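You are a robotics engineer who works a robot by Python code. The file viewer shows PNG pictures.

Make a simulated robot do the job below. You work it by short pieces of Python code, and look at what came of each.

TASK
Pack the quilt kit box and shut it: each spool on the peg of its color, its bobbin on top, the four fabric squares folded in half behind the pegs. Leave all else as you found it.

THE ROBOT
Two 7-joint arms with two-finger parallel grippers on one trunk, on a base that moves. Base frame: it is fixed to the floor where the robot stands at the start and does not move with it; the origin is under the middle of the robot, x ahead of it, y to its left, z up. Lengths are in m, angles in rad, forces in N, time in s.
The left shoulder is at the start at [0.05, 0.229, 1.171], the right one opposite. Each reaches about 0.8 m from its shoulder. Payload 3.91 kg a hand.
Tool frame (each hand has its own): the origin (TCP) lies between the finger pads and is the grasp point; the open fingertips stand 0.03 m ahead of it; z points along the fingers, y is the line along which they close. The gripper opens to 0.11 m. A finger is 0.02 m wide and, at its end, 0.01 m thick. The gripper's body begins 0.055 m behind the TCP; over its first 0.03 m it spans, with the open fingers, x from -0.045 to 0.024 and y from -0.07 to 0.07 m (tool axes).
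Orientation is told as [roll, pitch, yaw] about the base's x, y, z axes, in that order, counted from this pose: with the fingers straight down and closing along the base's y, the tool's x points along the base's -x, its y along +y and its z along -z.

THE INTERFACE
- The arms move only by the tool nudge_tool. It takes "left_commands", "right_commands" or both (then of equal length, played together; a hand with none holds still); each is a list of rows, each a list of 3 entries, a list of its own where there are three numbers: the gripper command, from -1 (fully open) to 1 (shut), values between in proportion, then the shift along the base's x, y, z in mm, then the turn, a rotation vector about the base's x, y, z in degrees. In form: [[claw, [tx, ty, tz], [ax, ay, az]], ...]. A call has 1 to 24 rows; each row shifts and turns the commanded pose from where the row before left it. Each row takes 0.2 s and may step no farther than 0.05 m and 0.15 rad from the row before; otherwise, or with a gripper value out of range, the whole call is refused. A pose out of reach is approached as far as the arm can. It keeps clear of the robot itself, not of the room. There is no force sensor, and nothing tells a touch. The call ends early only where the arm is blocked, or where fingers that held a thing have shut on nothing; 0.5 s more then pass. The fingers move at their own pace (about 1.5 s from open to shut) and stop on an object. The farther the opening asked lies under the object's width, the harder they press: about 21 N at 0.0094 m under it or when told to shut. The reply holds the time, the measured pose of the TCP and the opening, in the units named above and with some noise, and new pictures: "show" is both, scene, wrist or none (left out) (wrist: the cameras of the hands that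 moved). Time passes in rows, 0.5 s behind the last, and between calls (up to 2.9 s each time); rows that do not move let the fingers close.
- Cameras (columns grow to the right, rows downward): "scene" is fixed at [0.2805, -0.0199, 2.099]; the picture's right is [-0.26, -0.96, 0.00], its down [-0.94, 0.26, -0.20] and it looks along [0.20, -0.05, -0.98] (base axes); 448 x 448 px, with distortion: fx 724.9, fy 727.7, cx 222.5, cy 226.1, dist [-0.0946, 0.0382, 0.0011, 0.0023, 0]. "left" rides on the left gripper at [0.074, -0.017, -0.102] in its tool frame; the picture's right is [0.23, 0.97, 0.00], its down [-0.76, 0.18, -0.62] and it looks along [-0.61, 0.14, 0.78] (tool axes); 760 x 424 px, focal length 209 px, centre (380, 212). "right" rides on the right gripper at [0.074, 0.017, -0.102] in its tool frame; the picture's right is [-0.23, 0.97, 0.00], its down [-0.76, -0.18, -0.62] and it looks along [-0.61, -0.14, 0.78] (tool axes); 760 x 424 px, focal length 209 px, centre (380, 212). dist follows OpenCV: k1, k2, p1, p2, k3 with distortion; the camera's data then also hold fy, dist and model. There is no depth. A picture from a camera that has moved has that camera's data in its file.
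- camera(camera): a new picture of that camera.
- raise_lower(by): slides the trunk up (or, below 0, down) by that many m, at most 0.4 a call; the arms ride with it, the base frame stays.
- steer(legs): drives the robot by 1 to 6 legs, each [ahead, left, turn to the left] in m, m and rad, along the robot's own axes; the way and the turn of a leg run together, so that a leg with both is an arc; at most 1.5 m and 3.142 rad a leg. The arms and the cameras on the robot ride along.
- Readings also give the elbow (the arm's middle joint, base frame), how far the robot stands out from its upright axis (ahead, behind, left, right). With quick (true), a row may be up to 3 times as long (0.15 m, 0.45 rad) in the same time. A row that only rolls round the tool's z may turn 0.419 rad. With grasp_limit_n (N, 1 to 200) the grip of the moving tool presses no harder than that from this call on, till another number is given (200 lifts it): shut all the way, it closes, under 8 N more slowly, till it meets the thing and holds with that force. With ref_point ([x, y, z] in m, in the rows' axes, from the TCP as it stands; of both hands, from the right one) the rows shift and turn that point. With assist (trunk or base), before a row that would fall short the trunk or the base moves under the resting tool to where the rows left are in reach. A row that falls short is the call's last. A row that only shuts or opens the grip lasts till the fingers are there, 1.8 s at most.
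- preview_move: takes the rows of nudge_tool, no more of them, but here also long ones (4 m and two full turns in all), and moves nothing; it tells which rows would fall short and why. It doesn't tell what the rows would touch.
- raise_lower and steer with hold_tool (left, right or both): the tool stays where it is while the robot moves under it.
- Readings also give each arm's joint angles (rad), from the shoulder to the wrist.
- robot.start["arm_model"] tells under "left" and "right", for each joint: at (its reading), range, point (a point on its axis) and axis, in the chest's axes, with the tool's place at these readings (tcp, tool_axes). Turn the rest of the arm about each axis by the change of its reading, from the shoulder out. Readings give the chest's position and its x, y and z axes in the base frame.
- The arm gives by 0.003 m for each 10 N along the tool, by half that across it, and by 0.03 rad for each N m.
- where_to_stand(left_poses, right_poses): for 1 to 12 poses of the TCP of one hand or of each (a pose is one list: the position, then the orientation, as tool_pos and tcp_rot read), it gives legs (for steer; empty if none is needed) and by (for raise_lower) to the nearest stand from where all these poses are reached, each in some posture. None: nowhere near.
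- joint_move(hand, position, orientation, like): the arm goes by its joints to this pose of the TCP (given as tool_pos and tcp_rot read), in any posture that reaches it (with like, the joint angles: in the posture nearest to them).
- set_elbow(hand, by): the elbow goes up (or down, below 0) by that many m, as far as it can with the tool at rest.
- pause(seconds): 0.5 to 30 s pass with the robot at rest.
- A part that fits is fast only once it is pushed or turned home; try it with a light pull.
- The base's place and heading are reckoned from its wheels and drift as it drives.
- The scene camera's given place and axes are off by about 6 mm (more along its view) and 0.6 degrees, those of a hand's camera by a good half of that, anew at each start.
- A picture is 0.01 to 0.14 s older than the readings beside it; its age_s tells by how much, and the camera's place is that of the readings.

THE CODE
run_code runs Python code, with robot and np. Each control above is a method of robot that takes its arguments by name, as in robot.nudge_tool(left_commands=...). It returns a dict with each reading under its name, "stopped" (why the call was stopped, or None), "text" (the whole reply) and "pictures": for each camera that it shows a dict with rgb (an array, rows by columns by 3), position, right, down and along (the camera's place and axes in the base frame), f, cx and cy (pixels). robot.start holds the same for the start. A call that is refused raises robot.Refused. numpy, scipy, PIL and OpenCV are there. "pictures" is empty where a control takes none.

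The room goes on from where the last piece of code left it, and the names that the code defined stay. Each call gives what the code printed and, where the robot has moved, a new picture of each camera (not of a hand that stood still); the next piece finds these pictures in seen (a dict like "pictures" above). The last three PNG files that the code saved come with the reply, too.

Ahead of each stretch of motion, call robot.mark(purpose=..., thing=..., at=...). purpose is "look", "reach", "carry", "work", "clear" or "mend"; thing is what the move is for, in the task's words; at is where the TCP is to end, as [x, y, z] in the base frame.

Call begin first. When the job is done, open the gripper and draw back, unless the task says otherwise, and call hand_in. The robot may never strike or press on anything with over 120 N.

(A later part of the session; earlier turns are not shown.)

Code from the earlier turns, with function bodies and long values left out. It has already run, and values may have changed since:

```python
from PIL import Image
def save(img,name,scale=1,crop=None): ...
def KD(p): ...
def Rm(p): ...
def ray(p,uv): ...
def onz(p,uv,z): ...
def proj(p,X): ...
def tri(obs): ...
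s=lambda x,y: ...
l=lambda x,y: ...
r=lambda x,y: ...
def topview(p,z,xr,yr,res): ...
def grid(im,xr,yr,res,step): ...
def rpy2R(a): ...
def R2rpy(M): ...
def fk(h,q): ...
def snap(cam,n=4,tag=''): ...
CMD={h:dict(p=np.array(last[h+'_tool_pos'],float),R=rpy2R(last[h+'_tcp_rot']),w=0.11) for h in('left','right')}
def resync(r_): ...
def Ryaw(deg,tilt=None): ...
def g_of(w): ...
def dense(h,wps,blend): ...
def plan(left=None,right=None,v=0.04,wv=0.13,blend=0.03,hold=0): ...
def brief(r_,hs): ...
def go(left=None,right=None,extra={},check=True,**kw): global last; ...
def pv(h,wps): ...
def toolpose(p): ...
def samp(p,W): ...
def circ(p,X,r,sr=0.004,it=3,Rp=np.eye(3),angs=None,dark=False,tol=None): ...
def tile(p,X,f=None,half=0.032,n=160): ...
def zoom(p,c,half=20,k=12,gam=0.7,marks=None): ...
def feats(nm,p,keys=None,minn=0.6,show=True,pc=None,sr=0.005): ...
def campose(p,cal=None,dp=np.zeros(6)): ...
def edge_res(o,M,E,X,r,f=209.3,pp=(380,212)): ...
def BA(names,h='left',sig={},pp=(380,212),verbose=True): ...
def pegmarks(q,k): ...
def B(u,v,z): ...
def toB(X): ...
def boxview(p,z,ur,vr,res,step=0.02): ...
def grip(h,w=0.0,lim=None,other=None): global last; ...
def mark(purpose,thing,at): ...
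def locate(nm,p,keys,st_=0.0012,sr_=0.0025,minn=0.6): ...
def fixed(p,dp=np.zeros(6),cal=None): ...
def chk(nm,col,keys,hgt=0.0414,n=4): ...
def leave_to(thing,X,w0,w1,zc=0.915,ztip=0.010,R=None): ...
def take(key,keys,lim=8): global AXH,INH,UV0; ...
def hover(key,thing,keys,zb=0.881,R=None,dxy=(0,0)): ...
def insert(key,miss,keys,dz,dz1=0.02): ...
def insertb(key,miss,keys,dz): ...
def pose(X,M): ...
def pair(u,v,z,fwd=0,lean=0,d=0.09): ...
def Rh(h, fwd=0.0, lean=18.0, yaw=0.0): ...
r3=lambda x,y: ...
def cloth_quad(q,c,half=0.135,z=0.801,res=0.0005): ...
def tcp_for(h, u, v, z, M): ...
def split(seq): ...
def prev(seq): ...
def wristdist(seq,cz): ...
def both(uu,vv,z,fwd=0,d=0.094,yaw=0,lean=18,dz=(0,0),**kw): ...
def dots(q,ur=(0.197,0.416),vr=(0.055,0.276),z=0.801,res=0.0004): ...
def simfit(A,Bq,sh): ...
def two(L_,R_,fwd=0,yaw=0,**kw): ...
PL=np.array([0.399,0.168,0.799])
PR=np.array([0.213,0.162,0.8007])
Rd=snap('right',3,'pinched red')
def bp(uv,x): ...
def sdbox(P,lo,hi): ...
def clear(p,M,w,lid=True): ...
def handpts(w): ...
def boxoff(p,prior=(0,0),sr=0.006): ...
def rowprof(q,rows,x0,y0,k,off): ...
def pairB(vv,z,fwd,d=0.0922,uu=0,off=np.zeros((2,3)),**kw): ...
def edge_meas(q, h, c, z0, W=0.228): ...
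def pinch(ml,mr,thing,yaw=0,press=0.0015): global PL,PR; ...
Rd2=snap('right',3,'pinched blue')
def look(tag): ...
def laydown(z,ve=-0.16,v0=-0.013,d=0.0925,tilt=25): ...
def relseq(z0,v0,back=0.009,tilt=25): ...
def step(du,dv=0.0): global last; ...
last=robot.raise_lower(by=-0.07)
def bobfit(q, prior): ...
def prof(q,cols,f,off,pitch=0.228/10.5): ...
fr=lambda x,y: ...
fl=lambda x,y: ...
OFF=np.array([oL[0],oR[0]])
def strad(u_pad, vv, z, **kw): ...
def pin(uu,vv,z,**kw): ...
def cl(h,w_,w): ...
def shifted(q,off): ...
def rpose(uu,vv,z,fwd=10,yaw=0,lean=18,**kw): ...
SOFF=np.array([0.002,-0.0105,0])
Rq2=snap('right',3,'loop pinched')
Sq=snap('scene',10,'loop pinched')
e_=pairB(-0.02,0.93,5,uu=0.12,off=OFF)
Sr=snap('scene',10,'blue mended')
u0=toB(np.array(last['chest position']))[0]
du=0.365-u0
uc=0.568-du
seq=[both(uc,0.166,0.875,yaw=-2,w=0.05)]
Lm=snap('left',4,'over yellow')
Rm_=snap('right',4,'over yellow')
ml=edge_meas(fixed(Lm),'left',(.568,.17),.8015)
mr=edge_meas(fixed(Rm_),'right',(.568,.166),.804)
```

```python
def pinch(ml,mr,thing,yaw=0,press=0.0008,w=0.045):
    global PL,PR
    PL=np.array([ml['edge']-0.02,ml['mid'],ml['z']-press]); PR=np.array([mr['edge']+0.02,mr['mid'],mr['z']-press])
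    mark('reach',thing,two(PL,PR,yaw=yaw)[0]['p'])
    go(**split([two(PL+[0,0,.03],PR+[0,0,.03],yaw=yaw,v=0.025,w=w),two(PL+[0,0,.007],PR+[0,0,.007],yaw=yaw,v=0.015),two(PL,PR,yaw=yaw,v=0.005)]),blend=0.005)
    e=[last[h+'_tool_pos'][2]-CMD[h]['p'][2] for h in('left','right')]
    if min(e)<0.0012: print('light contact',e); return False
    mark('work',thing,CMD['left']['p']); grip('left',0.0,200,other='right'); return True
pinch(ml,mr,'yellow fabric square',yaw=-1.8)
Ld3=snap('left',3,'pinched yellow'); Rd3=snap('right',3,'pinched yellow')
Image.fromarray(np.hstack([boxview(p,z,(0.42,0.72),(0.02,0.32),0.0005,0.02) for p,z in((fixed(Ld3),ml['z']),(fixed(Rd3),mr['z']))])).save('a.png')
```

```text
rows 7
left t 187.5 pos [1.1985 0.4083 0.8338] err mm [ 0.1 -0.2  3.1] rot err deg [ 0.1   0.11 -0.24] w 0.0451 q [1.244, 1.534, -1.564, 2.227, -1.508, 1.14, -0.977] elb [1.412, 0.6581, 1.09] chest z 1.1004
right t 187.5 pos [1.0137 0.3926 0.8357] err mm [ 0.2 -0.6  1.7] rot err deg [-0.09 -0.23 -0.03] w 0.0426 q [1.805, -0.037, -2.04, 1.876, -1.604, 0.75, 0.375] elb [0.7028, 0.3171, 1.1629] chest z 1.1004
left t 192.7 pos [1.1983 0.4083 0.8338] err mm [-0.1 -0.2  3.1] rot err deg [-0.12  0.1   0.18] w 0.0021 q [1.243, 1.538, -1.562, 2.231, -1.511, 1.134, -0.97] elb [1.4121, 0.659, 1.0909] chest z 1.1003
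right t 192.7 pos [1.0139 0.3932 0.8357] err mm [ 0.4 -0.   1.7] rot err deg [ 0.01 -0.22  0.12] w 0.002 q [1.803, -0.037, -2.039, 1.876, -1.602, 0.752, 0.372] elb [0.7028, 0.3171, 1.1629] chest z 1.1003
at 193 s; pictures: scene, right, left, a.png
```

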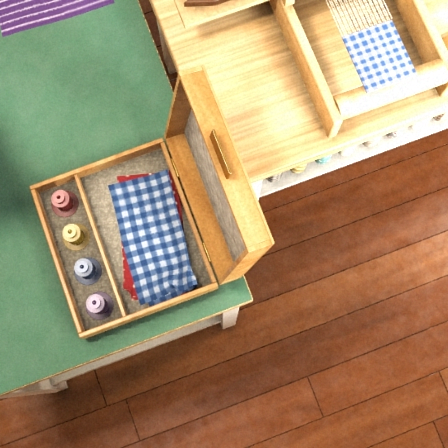

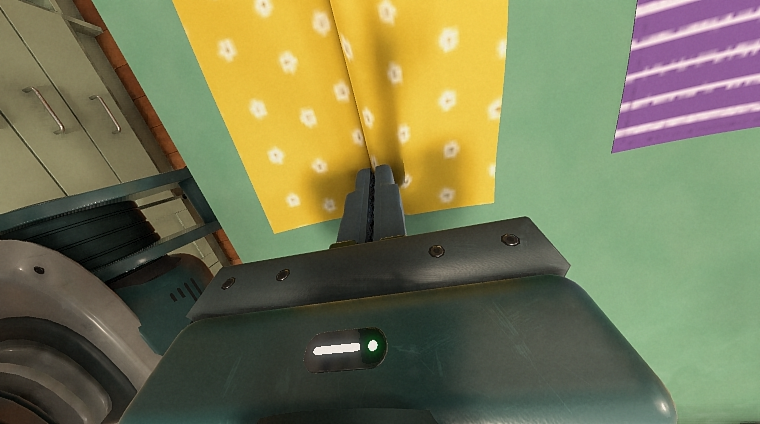

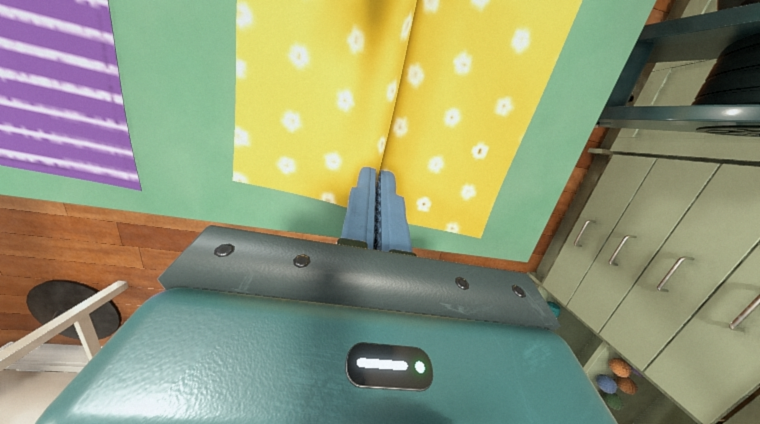

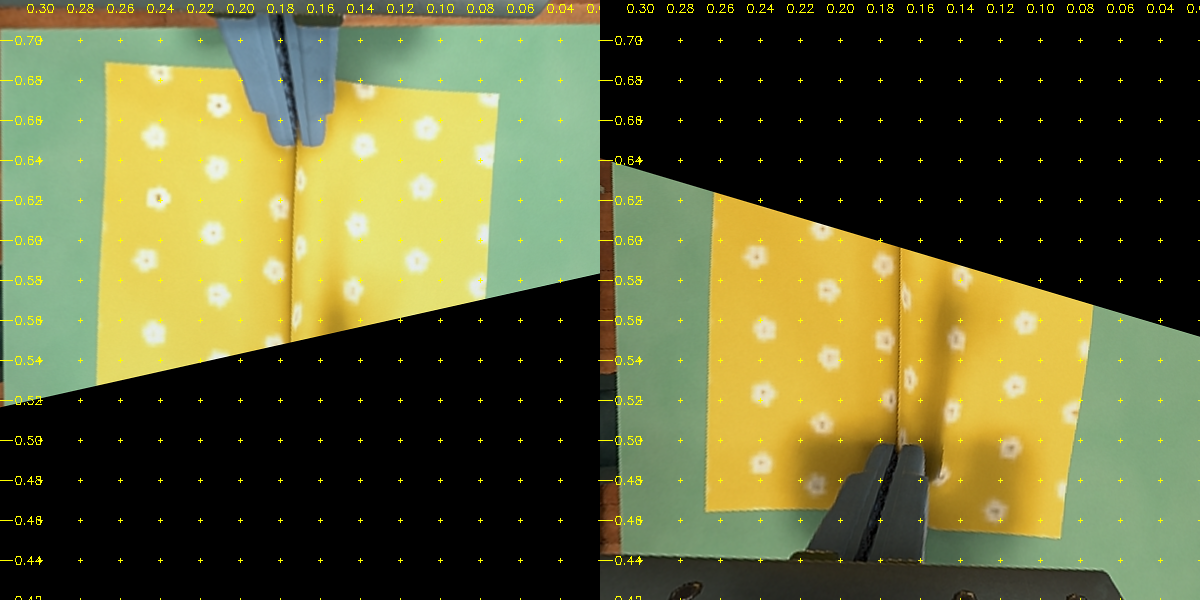

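```python
Image.fromarray(np.hstack([zoom(Rd3,(390,170),60,7,1.3),zoom(Rd2,(390,170),60,7,0.9)])).save('a.png')
Image.fromarray(np.hstack([zoom(Ld3,(370,170),60,7,1.6),zoom(Rd,(390,170),60,7,0.9)])).save('b.png')
```

```text
at 193 s; pictures: a.png, b.png
```

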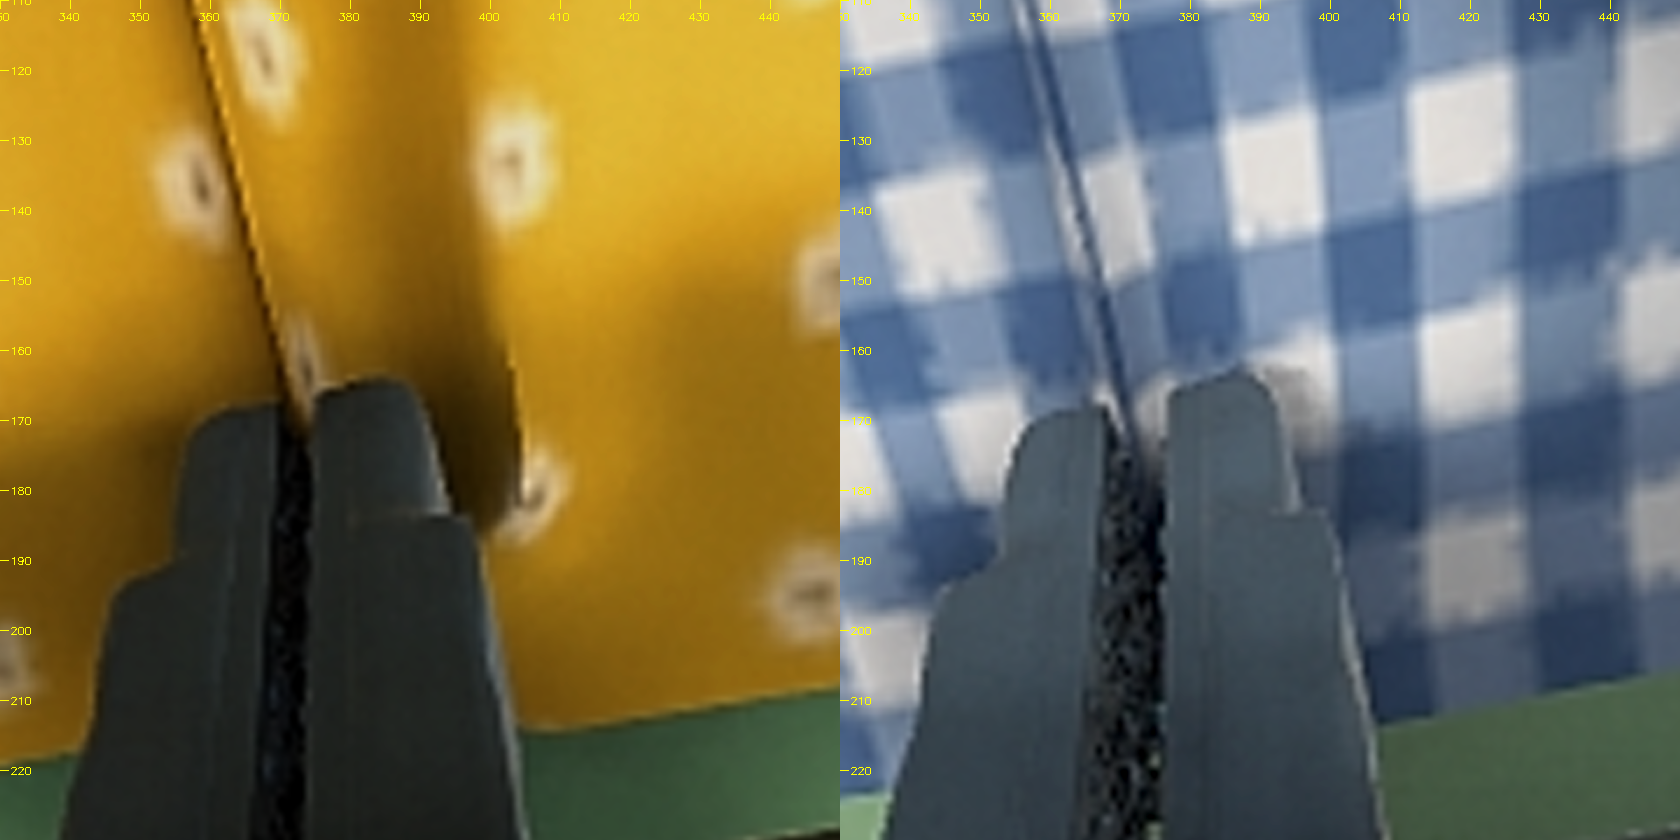

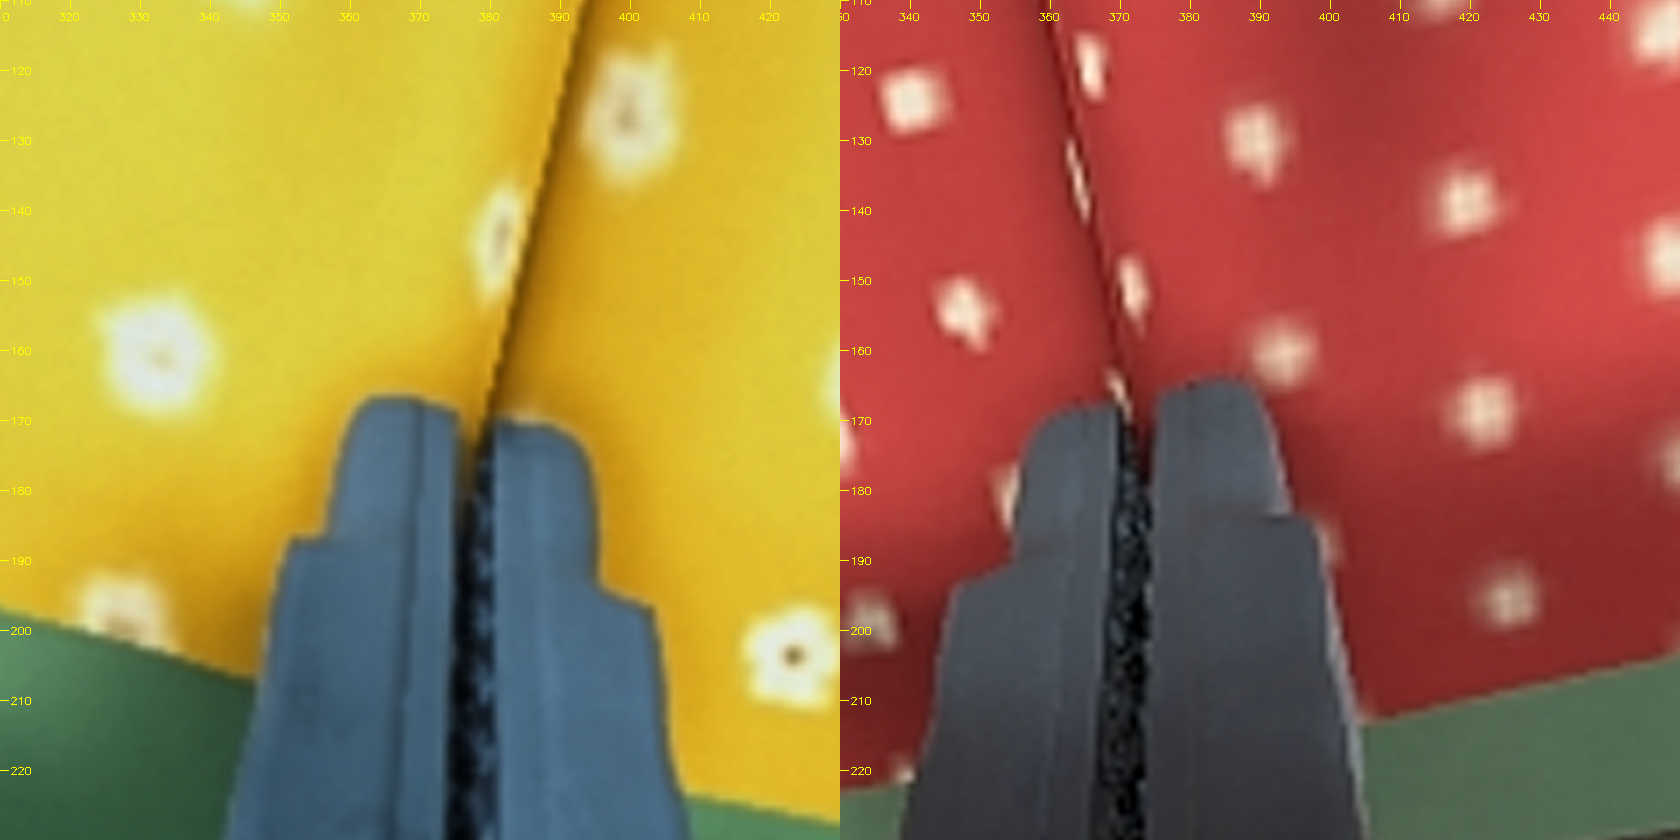

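```python
L,R,S=look('y0')
save(L['rgb'],'a.png',1.5); save(R['rgb'],'b.png',1.5); save(S['rgb'],'c.png',2)
print(PL,PR,CMD)
```

```text
[0.6652 0.1694 0.7991] [0.4792 0.1716 0.8024] {'left': {'p': array([1.1984, 0.4085, 0.8307]), 'R': array([[-0.9492, -0.0625, -0.3084],
       [-0.0594,  0.998 , -0.0193],
       [ 0.309 ,  0.    , -0.9511]]), 'w': 0.0}, 'right': {'p': array([1.0135, 0.3932, 0.834 ]), 'R': array([[ 0.9492,  0.0625,  0.3084],
       [ 0.0594, -0.998 ,  0.0193],
       [ 0.309 , -0.    , -0.9511]]), 'w': 0.0}}
at 193 s; pictures: a.png, b.png, c.png
```

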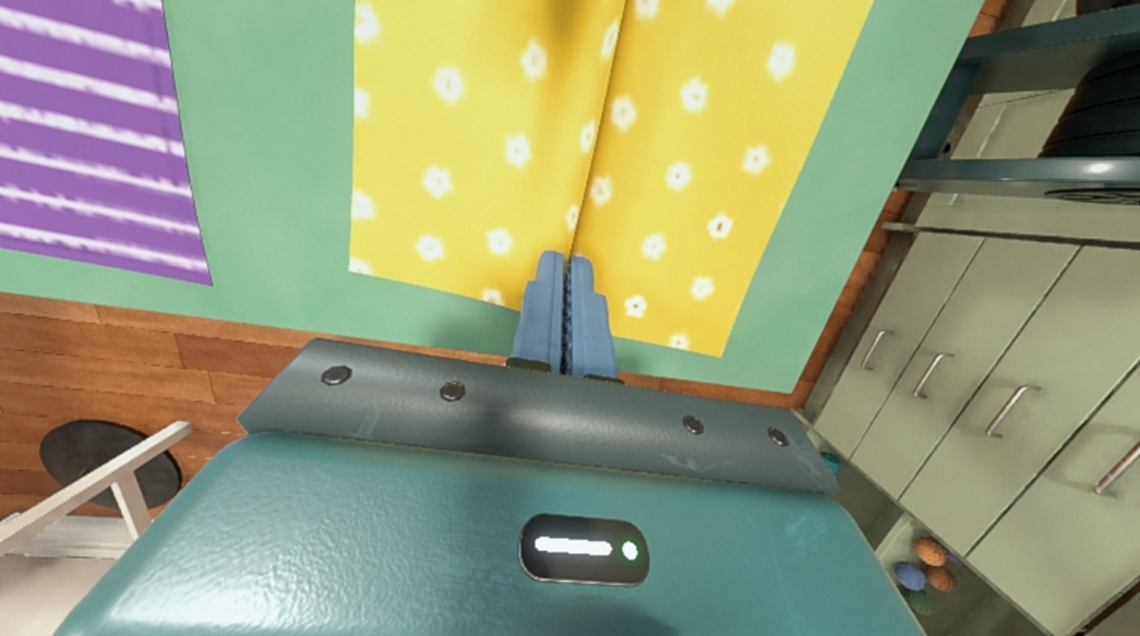

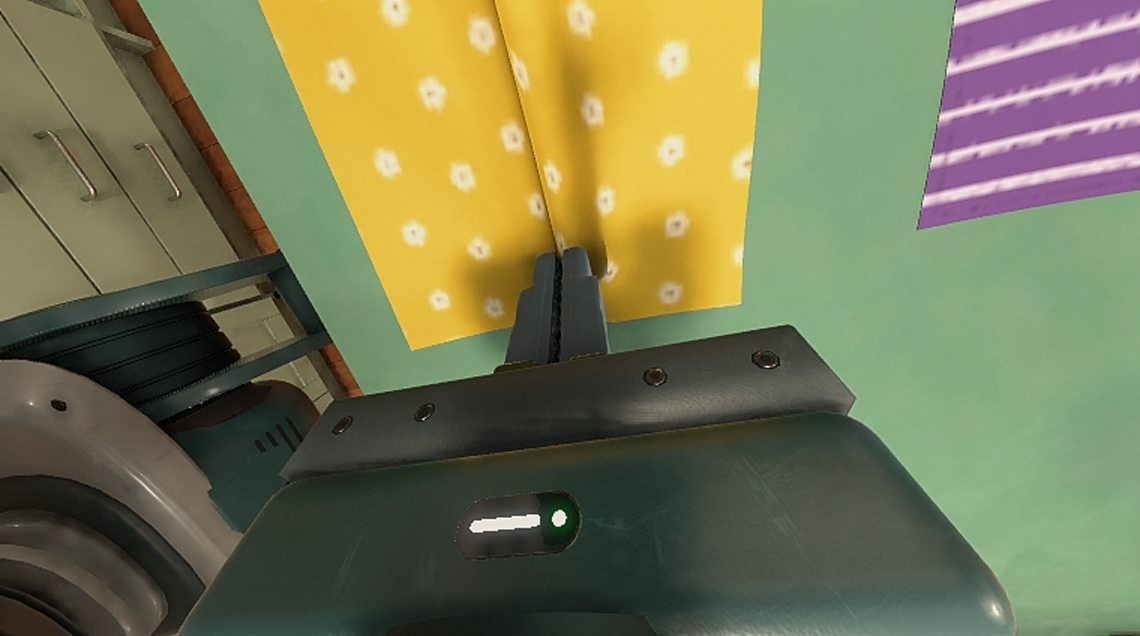

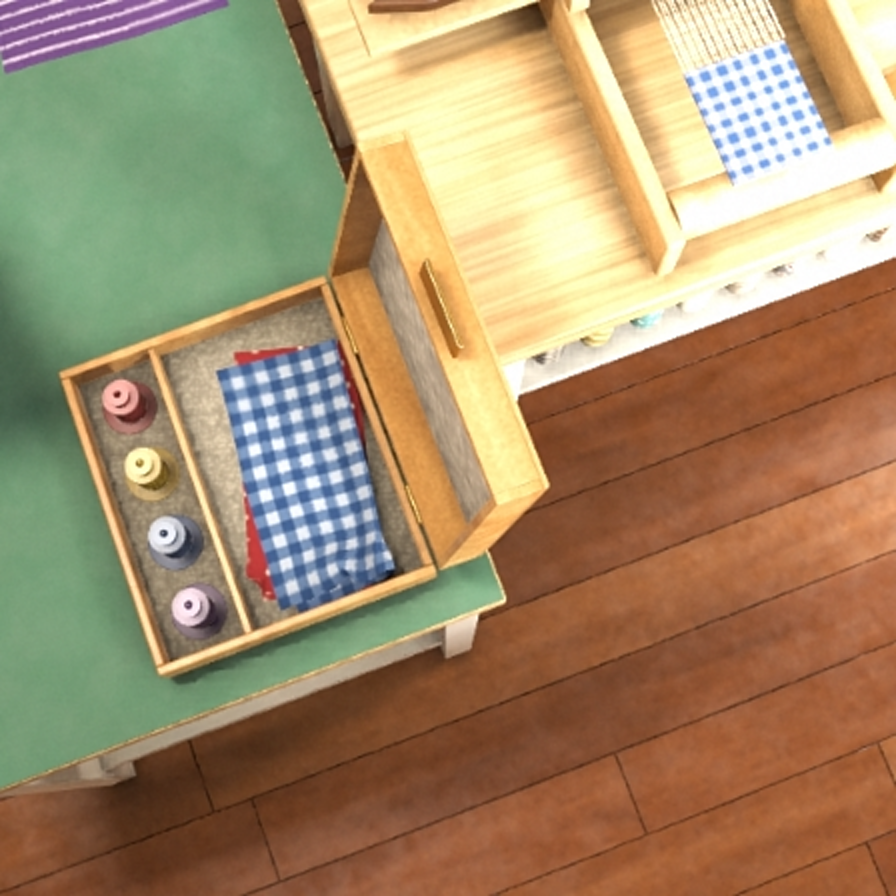

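```python
R=snap('right',8,'y0b')
save(zoom(R,(385,160),60,8,0.7),'a.png'); save(zoom(L,(385,160),60,8,0.7),'b.png')
print(last['text'])
```

```text
t: 192.7
left_tool_pos: [1.1983, 0.4083, 0.8338]
left_tcp_rot: [-0.002, 0.316, 0.065]
left_gripper_width: 0.0021
left_joint angles: [1.243, 1.538, -1.562, 2.231, -1.511, 1.134, -0.97]
left_elbow: [1.4121, 0.659, 1.0909]
right_tool_pos: [1.0139, 0.3932, 0.8357]
right_tcp_rot: [0.0, 0.318, -3.077]
right_gripper_width: 0.002
right_joint angles: [1.803, -0.037, -2.039, 1.876, -1.602, 0.752, 0.372]
right_elbow: [0.7028, 0.3171, 1.1629]
left joints allow a turn about the tool's z of: [1.92, -3.84]
right joints allow a turn about the tool's z of: [2.618, -3.316]
trunk travel left (down, up): [-0.32, 0.183]
robot x, y, heading: [0.8688, 0.6847, -1.477]
stands out: [0.41, 0.3, 0.6, 0.3]
chest position: [0.8682, 0.6873, 1.1003]
chest axes: [[0.0935, -0.9956, 0.0006], [0.9956, 0.0935, 0.0005], [-0.0006, 0.0006, 1.0]]
at 193 s; pictures: a.png, b.png
```

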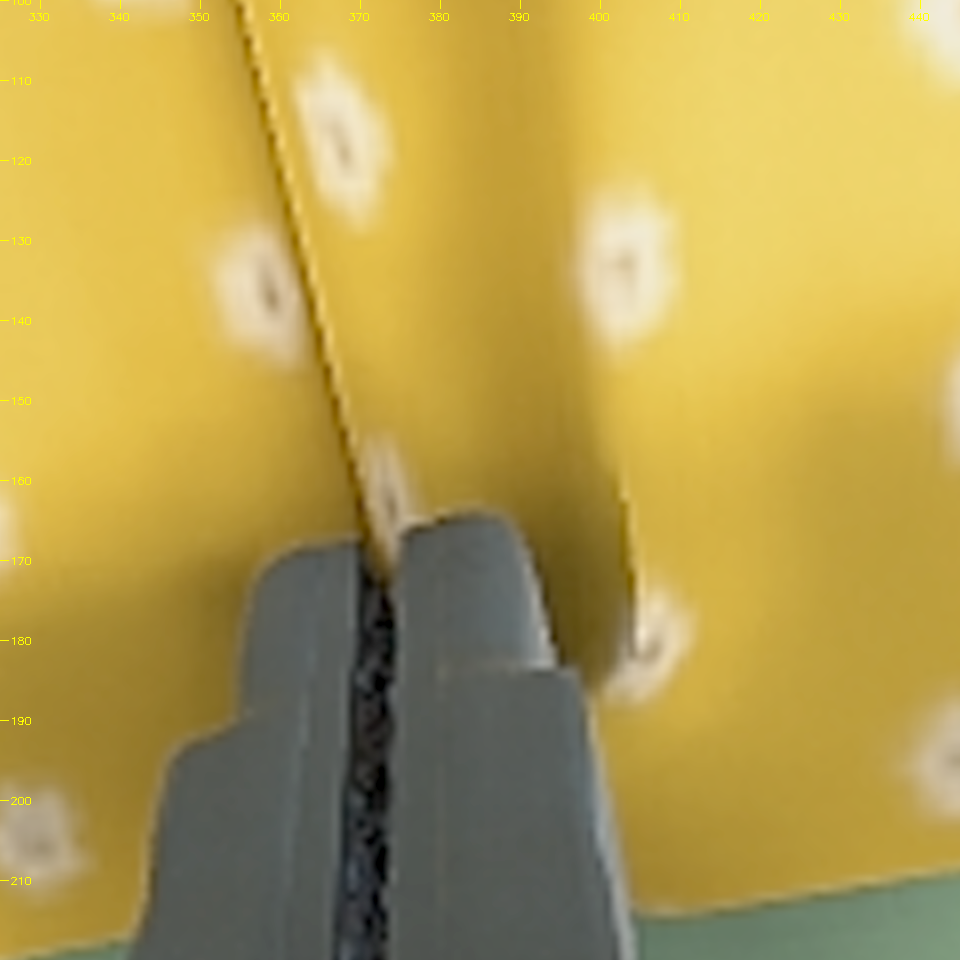

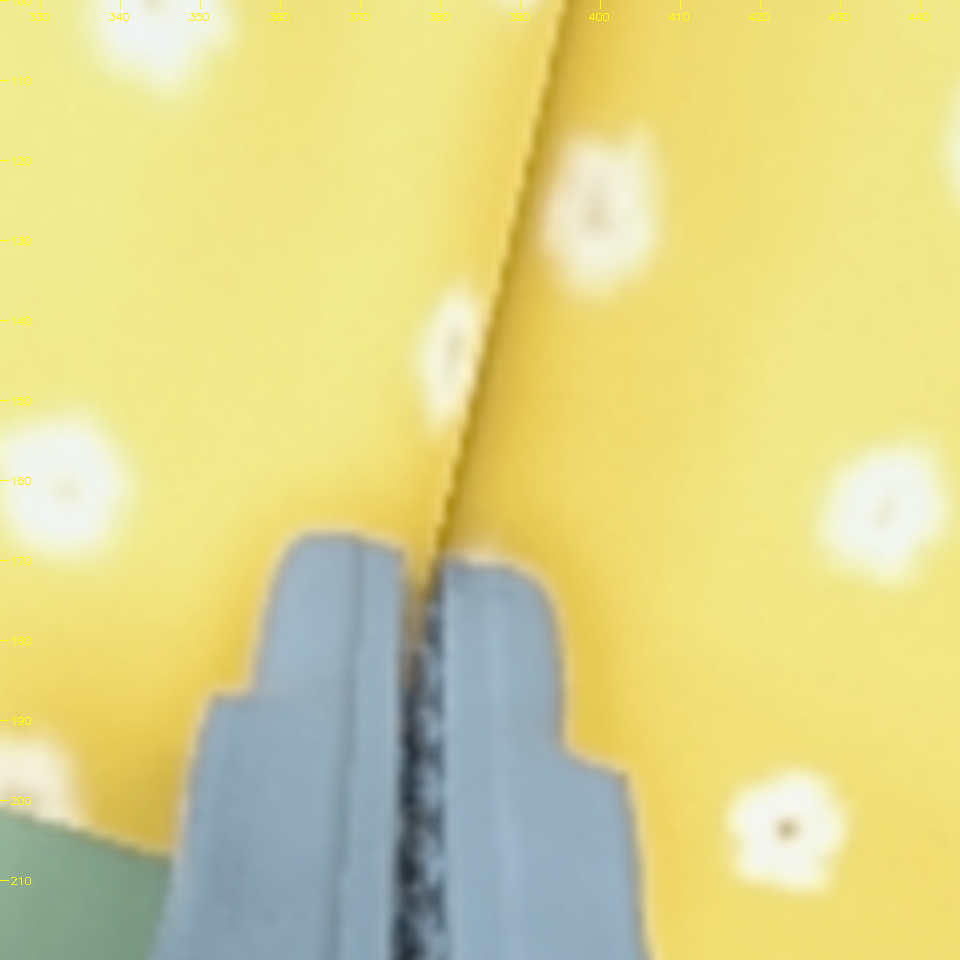

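```python
wp=two(PL,PR+[0,0,0.007],yaw=-1.8,w=0.02,v=0.003)[1]
mark('mend','yellow fabric square',wp['p'])
go(right=[wp])
R=snap('right',6,'y1')
save(zoom(R,(385,160),60,8,0.7),'a.png'); save(R['rgb'],'b.png',1.5)
```

```text
rows 4
right t 193.8 pos [1.0136 0.3936 0.841 ] err mm [ 0.1  0.4 -0. ] rot err deg [-0.09 -0.23  0.2 ] w 0.0197 q [1.813, -0.031, -2.028, 1.883, -1.592, 0.761, 0.368] elb [0.7011, 0.3169, 1.166] chest z 1.1003
at 194 s; pictures: scene, right, a.png, b.png
```

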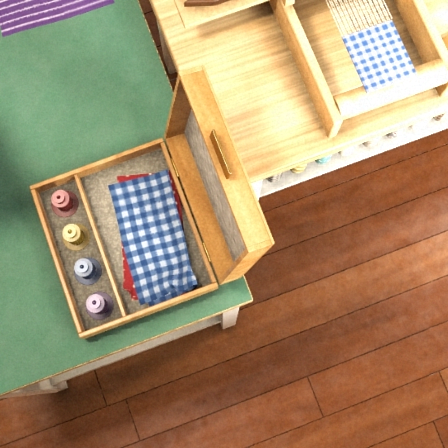

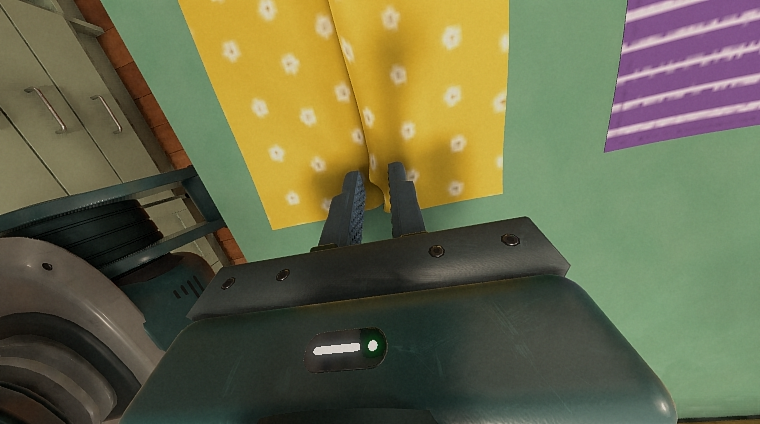

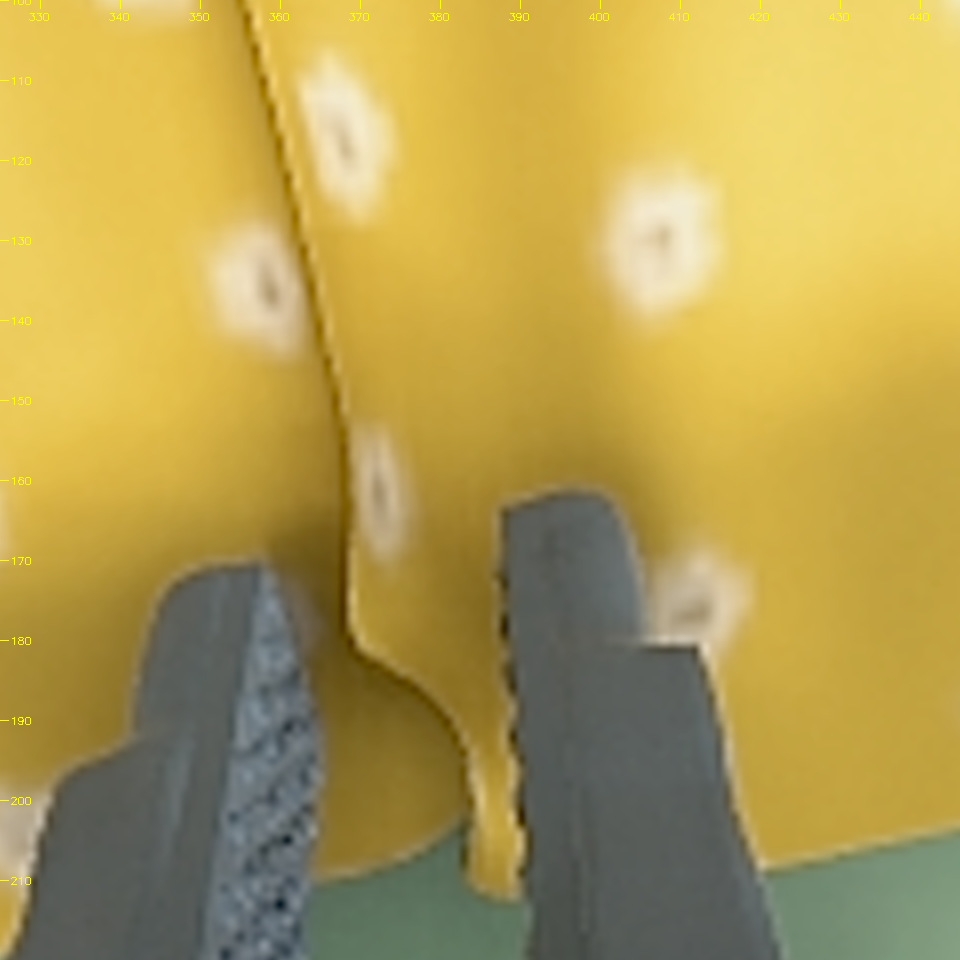

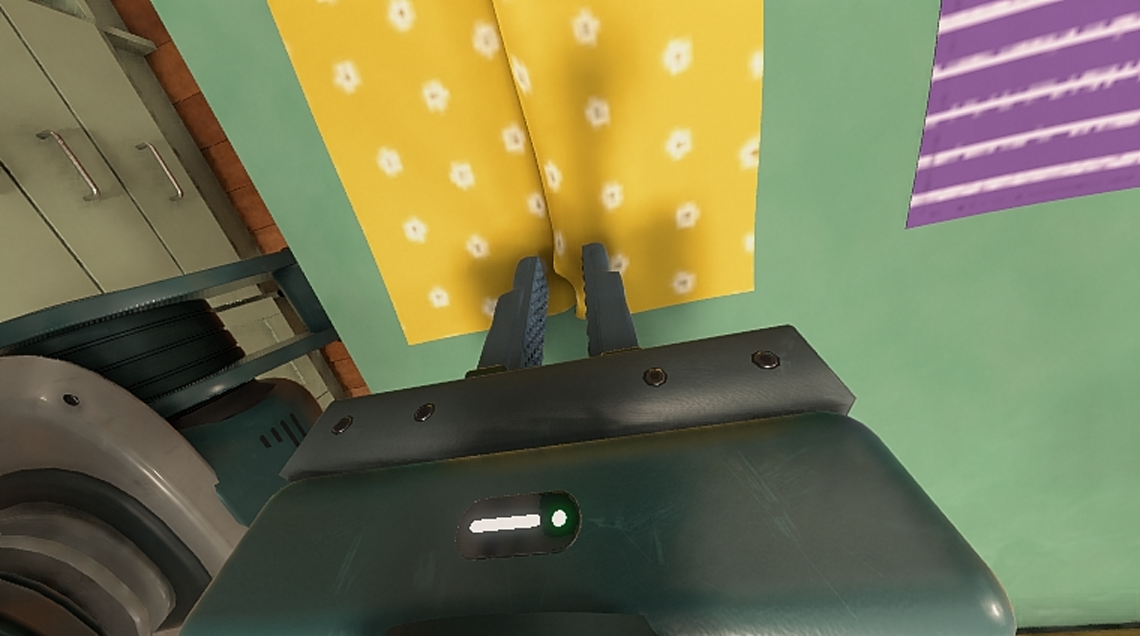

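```python
PR=PR+[0,0,0.007]
mark('mend','yellow fabric square',CMD['right']['p'])
grip('right',0.0,200)
R=snap('right',6,'y2')
save(zoom(R,(385,160),60,8,0.7),'a.png')
```

```text
right t 194.6 pos [1.0133 0.3938 0.8414] err mm [-0.2  0.6  0.4] rot err deg [-0.09 -0.23  0.2 ] w 0.0017 q [1.815, -0.031, -2.028, 1.885, -1.593, 0.759, 0.37] elb [0.7011, 0.3169, 1.166] chest z 1.1003
at 195 s; pictures: scene, right, a.png
```

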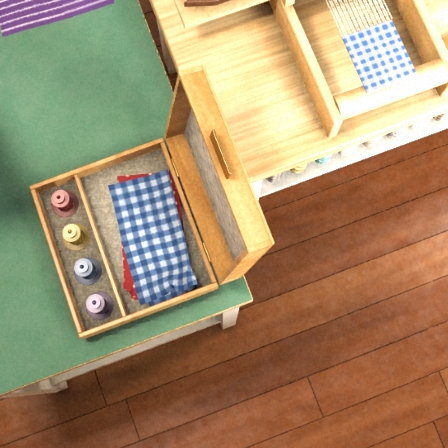

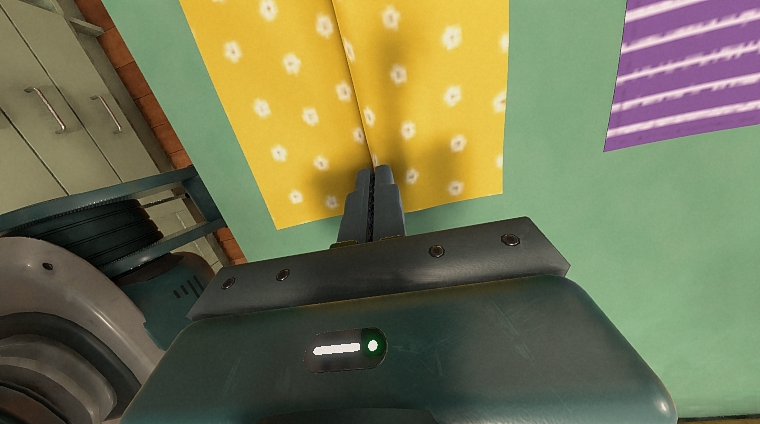

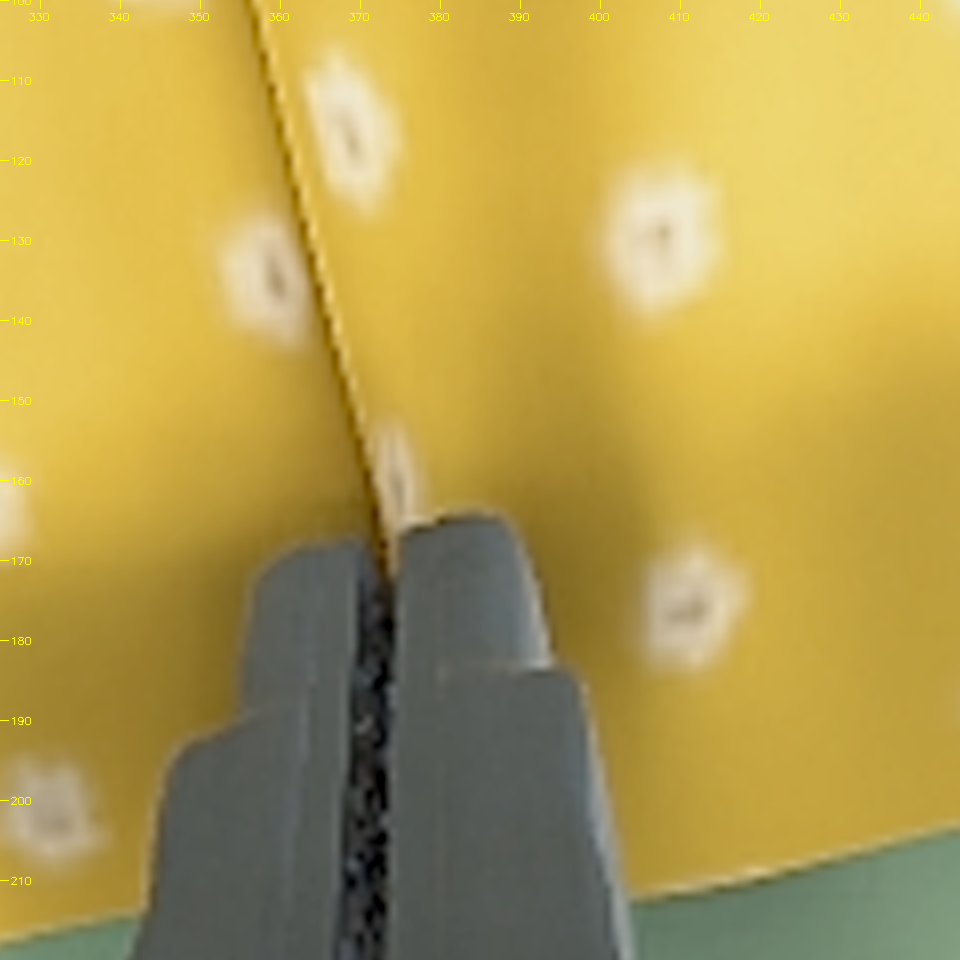

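```python
OFF2=OFF+np.array([[0,0,0],[0,0,0.004]])
seq=[two(PL+[0,0,0.05],PR+[0,0,0.048],yaw=-1.8,v=0.015),
     two(PL+[-0.005,-0.003,0.115],PR+[-0.005,-0.003,0.113],fwd=2,yaw=-1.8,v=0.025),
     pairB(0.12,0.968,8,d=0.0925,uu=0.49,off=OFF2,v=0.03),
     pairB(-0.055,0.970,20,d=0.0925,uu=0.218,off=OFF2,v=0.03)]
prev(seq); wristdist(seq,1.10)
mark('carry','yellow fabric square',seq[-1][0]['p'])
go(**split(seq),blend=0.03)
L,R,S=look('y3')
save(L['rgb'],'a.png',1.3); save(R['rgb'],'b.png',1.3); save(S['rgb'],'c.png',2)
```

```text
every row is in reach
[0.295, 0.385]
[0.287, 0.379]
[0.297, 0.37]
[0.476, 0.435]
rows 22
left t 199.5 pos [0.8646 0.1586 0.9991] err mm [ 0.4  0.5 -0.1] rot err deg [-0.08  0.14 -0.22] w 0.002 q [1.63, 0.236, -1.435, 1.494, -1.751, 1.314, -0.353] elb [1.183, 0.359, 1.1219] chest z 1.1008
right t 199.5 pos [0.6879 0.1331 1.0089] err mm [0.6 0.2 0.2] rot err deg [-0.19  0.23  0.24] w 0.0017 q [1.974, 0.953, -1.869, 1.695, -1.316, 1.114, -0.929] elb [0.4219, 0.4119, 1.172] chest z 1.1008
at 200 s; pictures: scene, right, left, a.png, b.png, c.png
```

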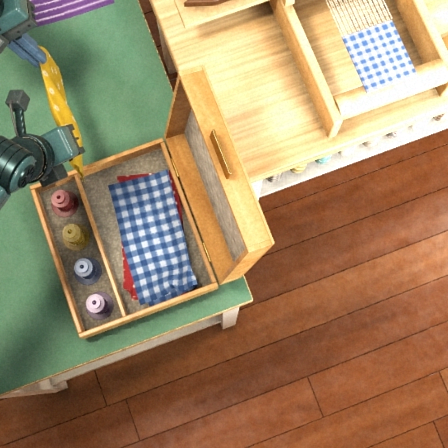

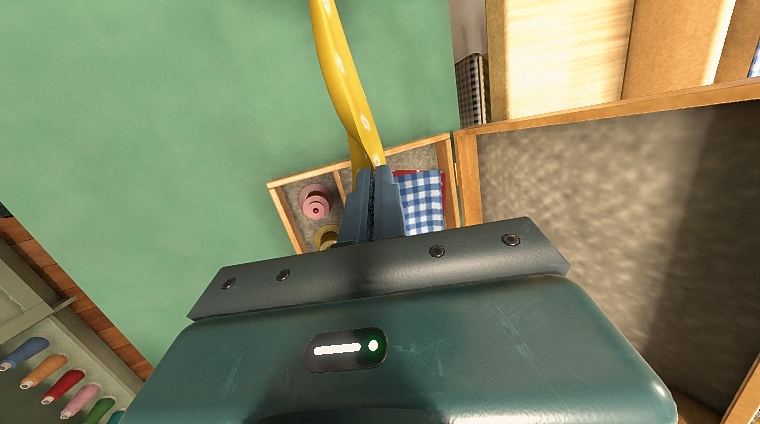

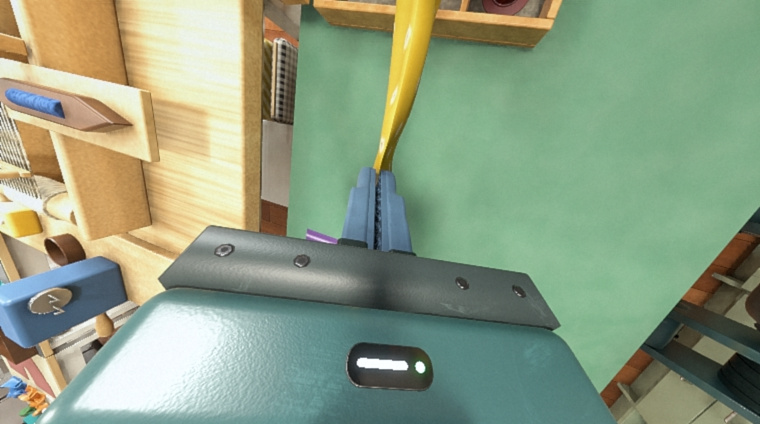

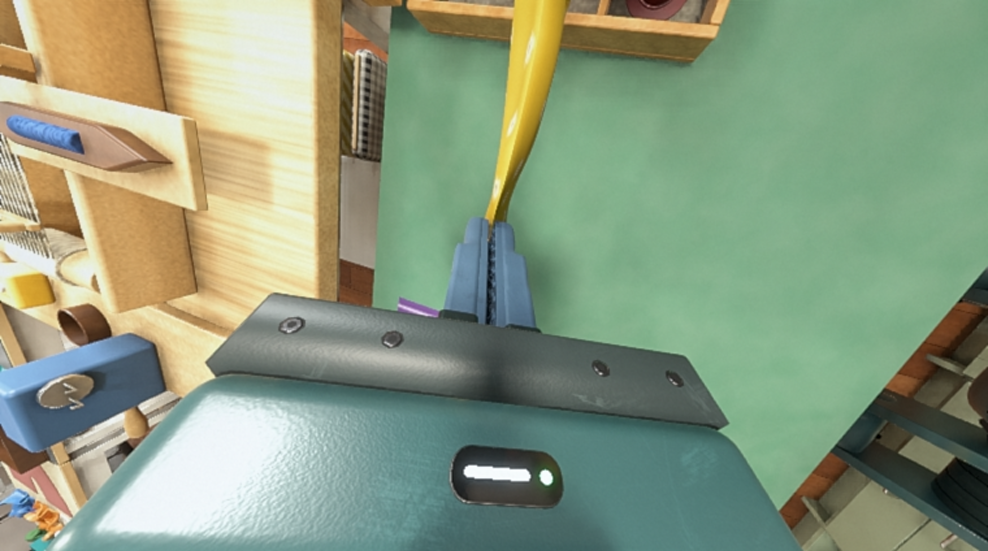

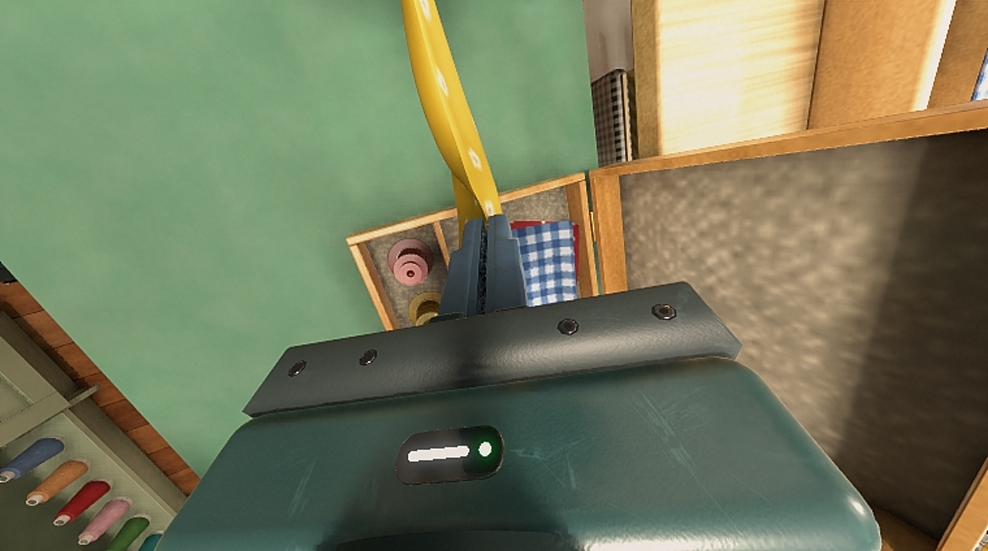

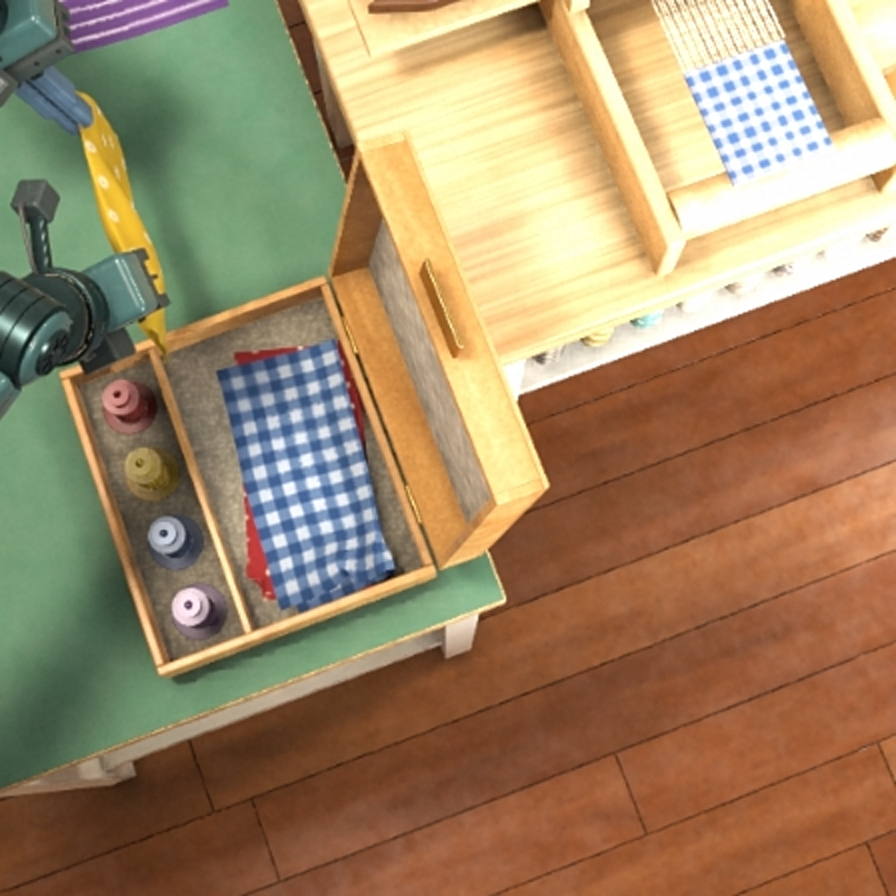

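```python
mark('carry','yellow fabric square',pairB(-0.055,0.970,20,d=0.0925,off=OFF2)[0]['p'])
step(-0.218)
L,R,S=look('y4')
save(L['rgb'],'a.png',1.3); save(R['rgb'],'b.png',1.3); save(S['rgb'],'c.png',2)
for h in('left','right'): print(h,toB(CMD[h]['p']+CMD[h]['R']@np.array([-0.01,0,0.03])))
```

```text
7, 0.0001, 1.0]] | base [0.1516 0.4761 1.1006] [0.6565, 0.6663, -1.471]
left [ 0.103  -0.0611  0.9691]
right [-0.0761 -0.0707  0.9789]
at 202 s; pictures: scene, right, left, a.png, b.png, c.png
```

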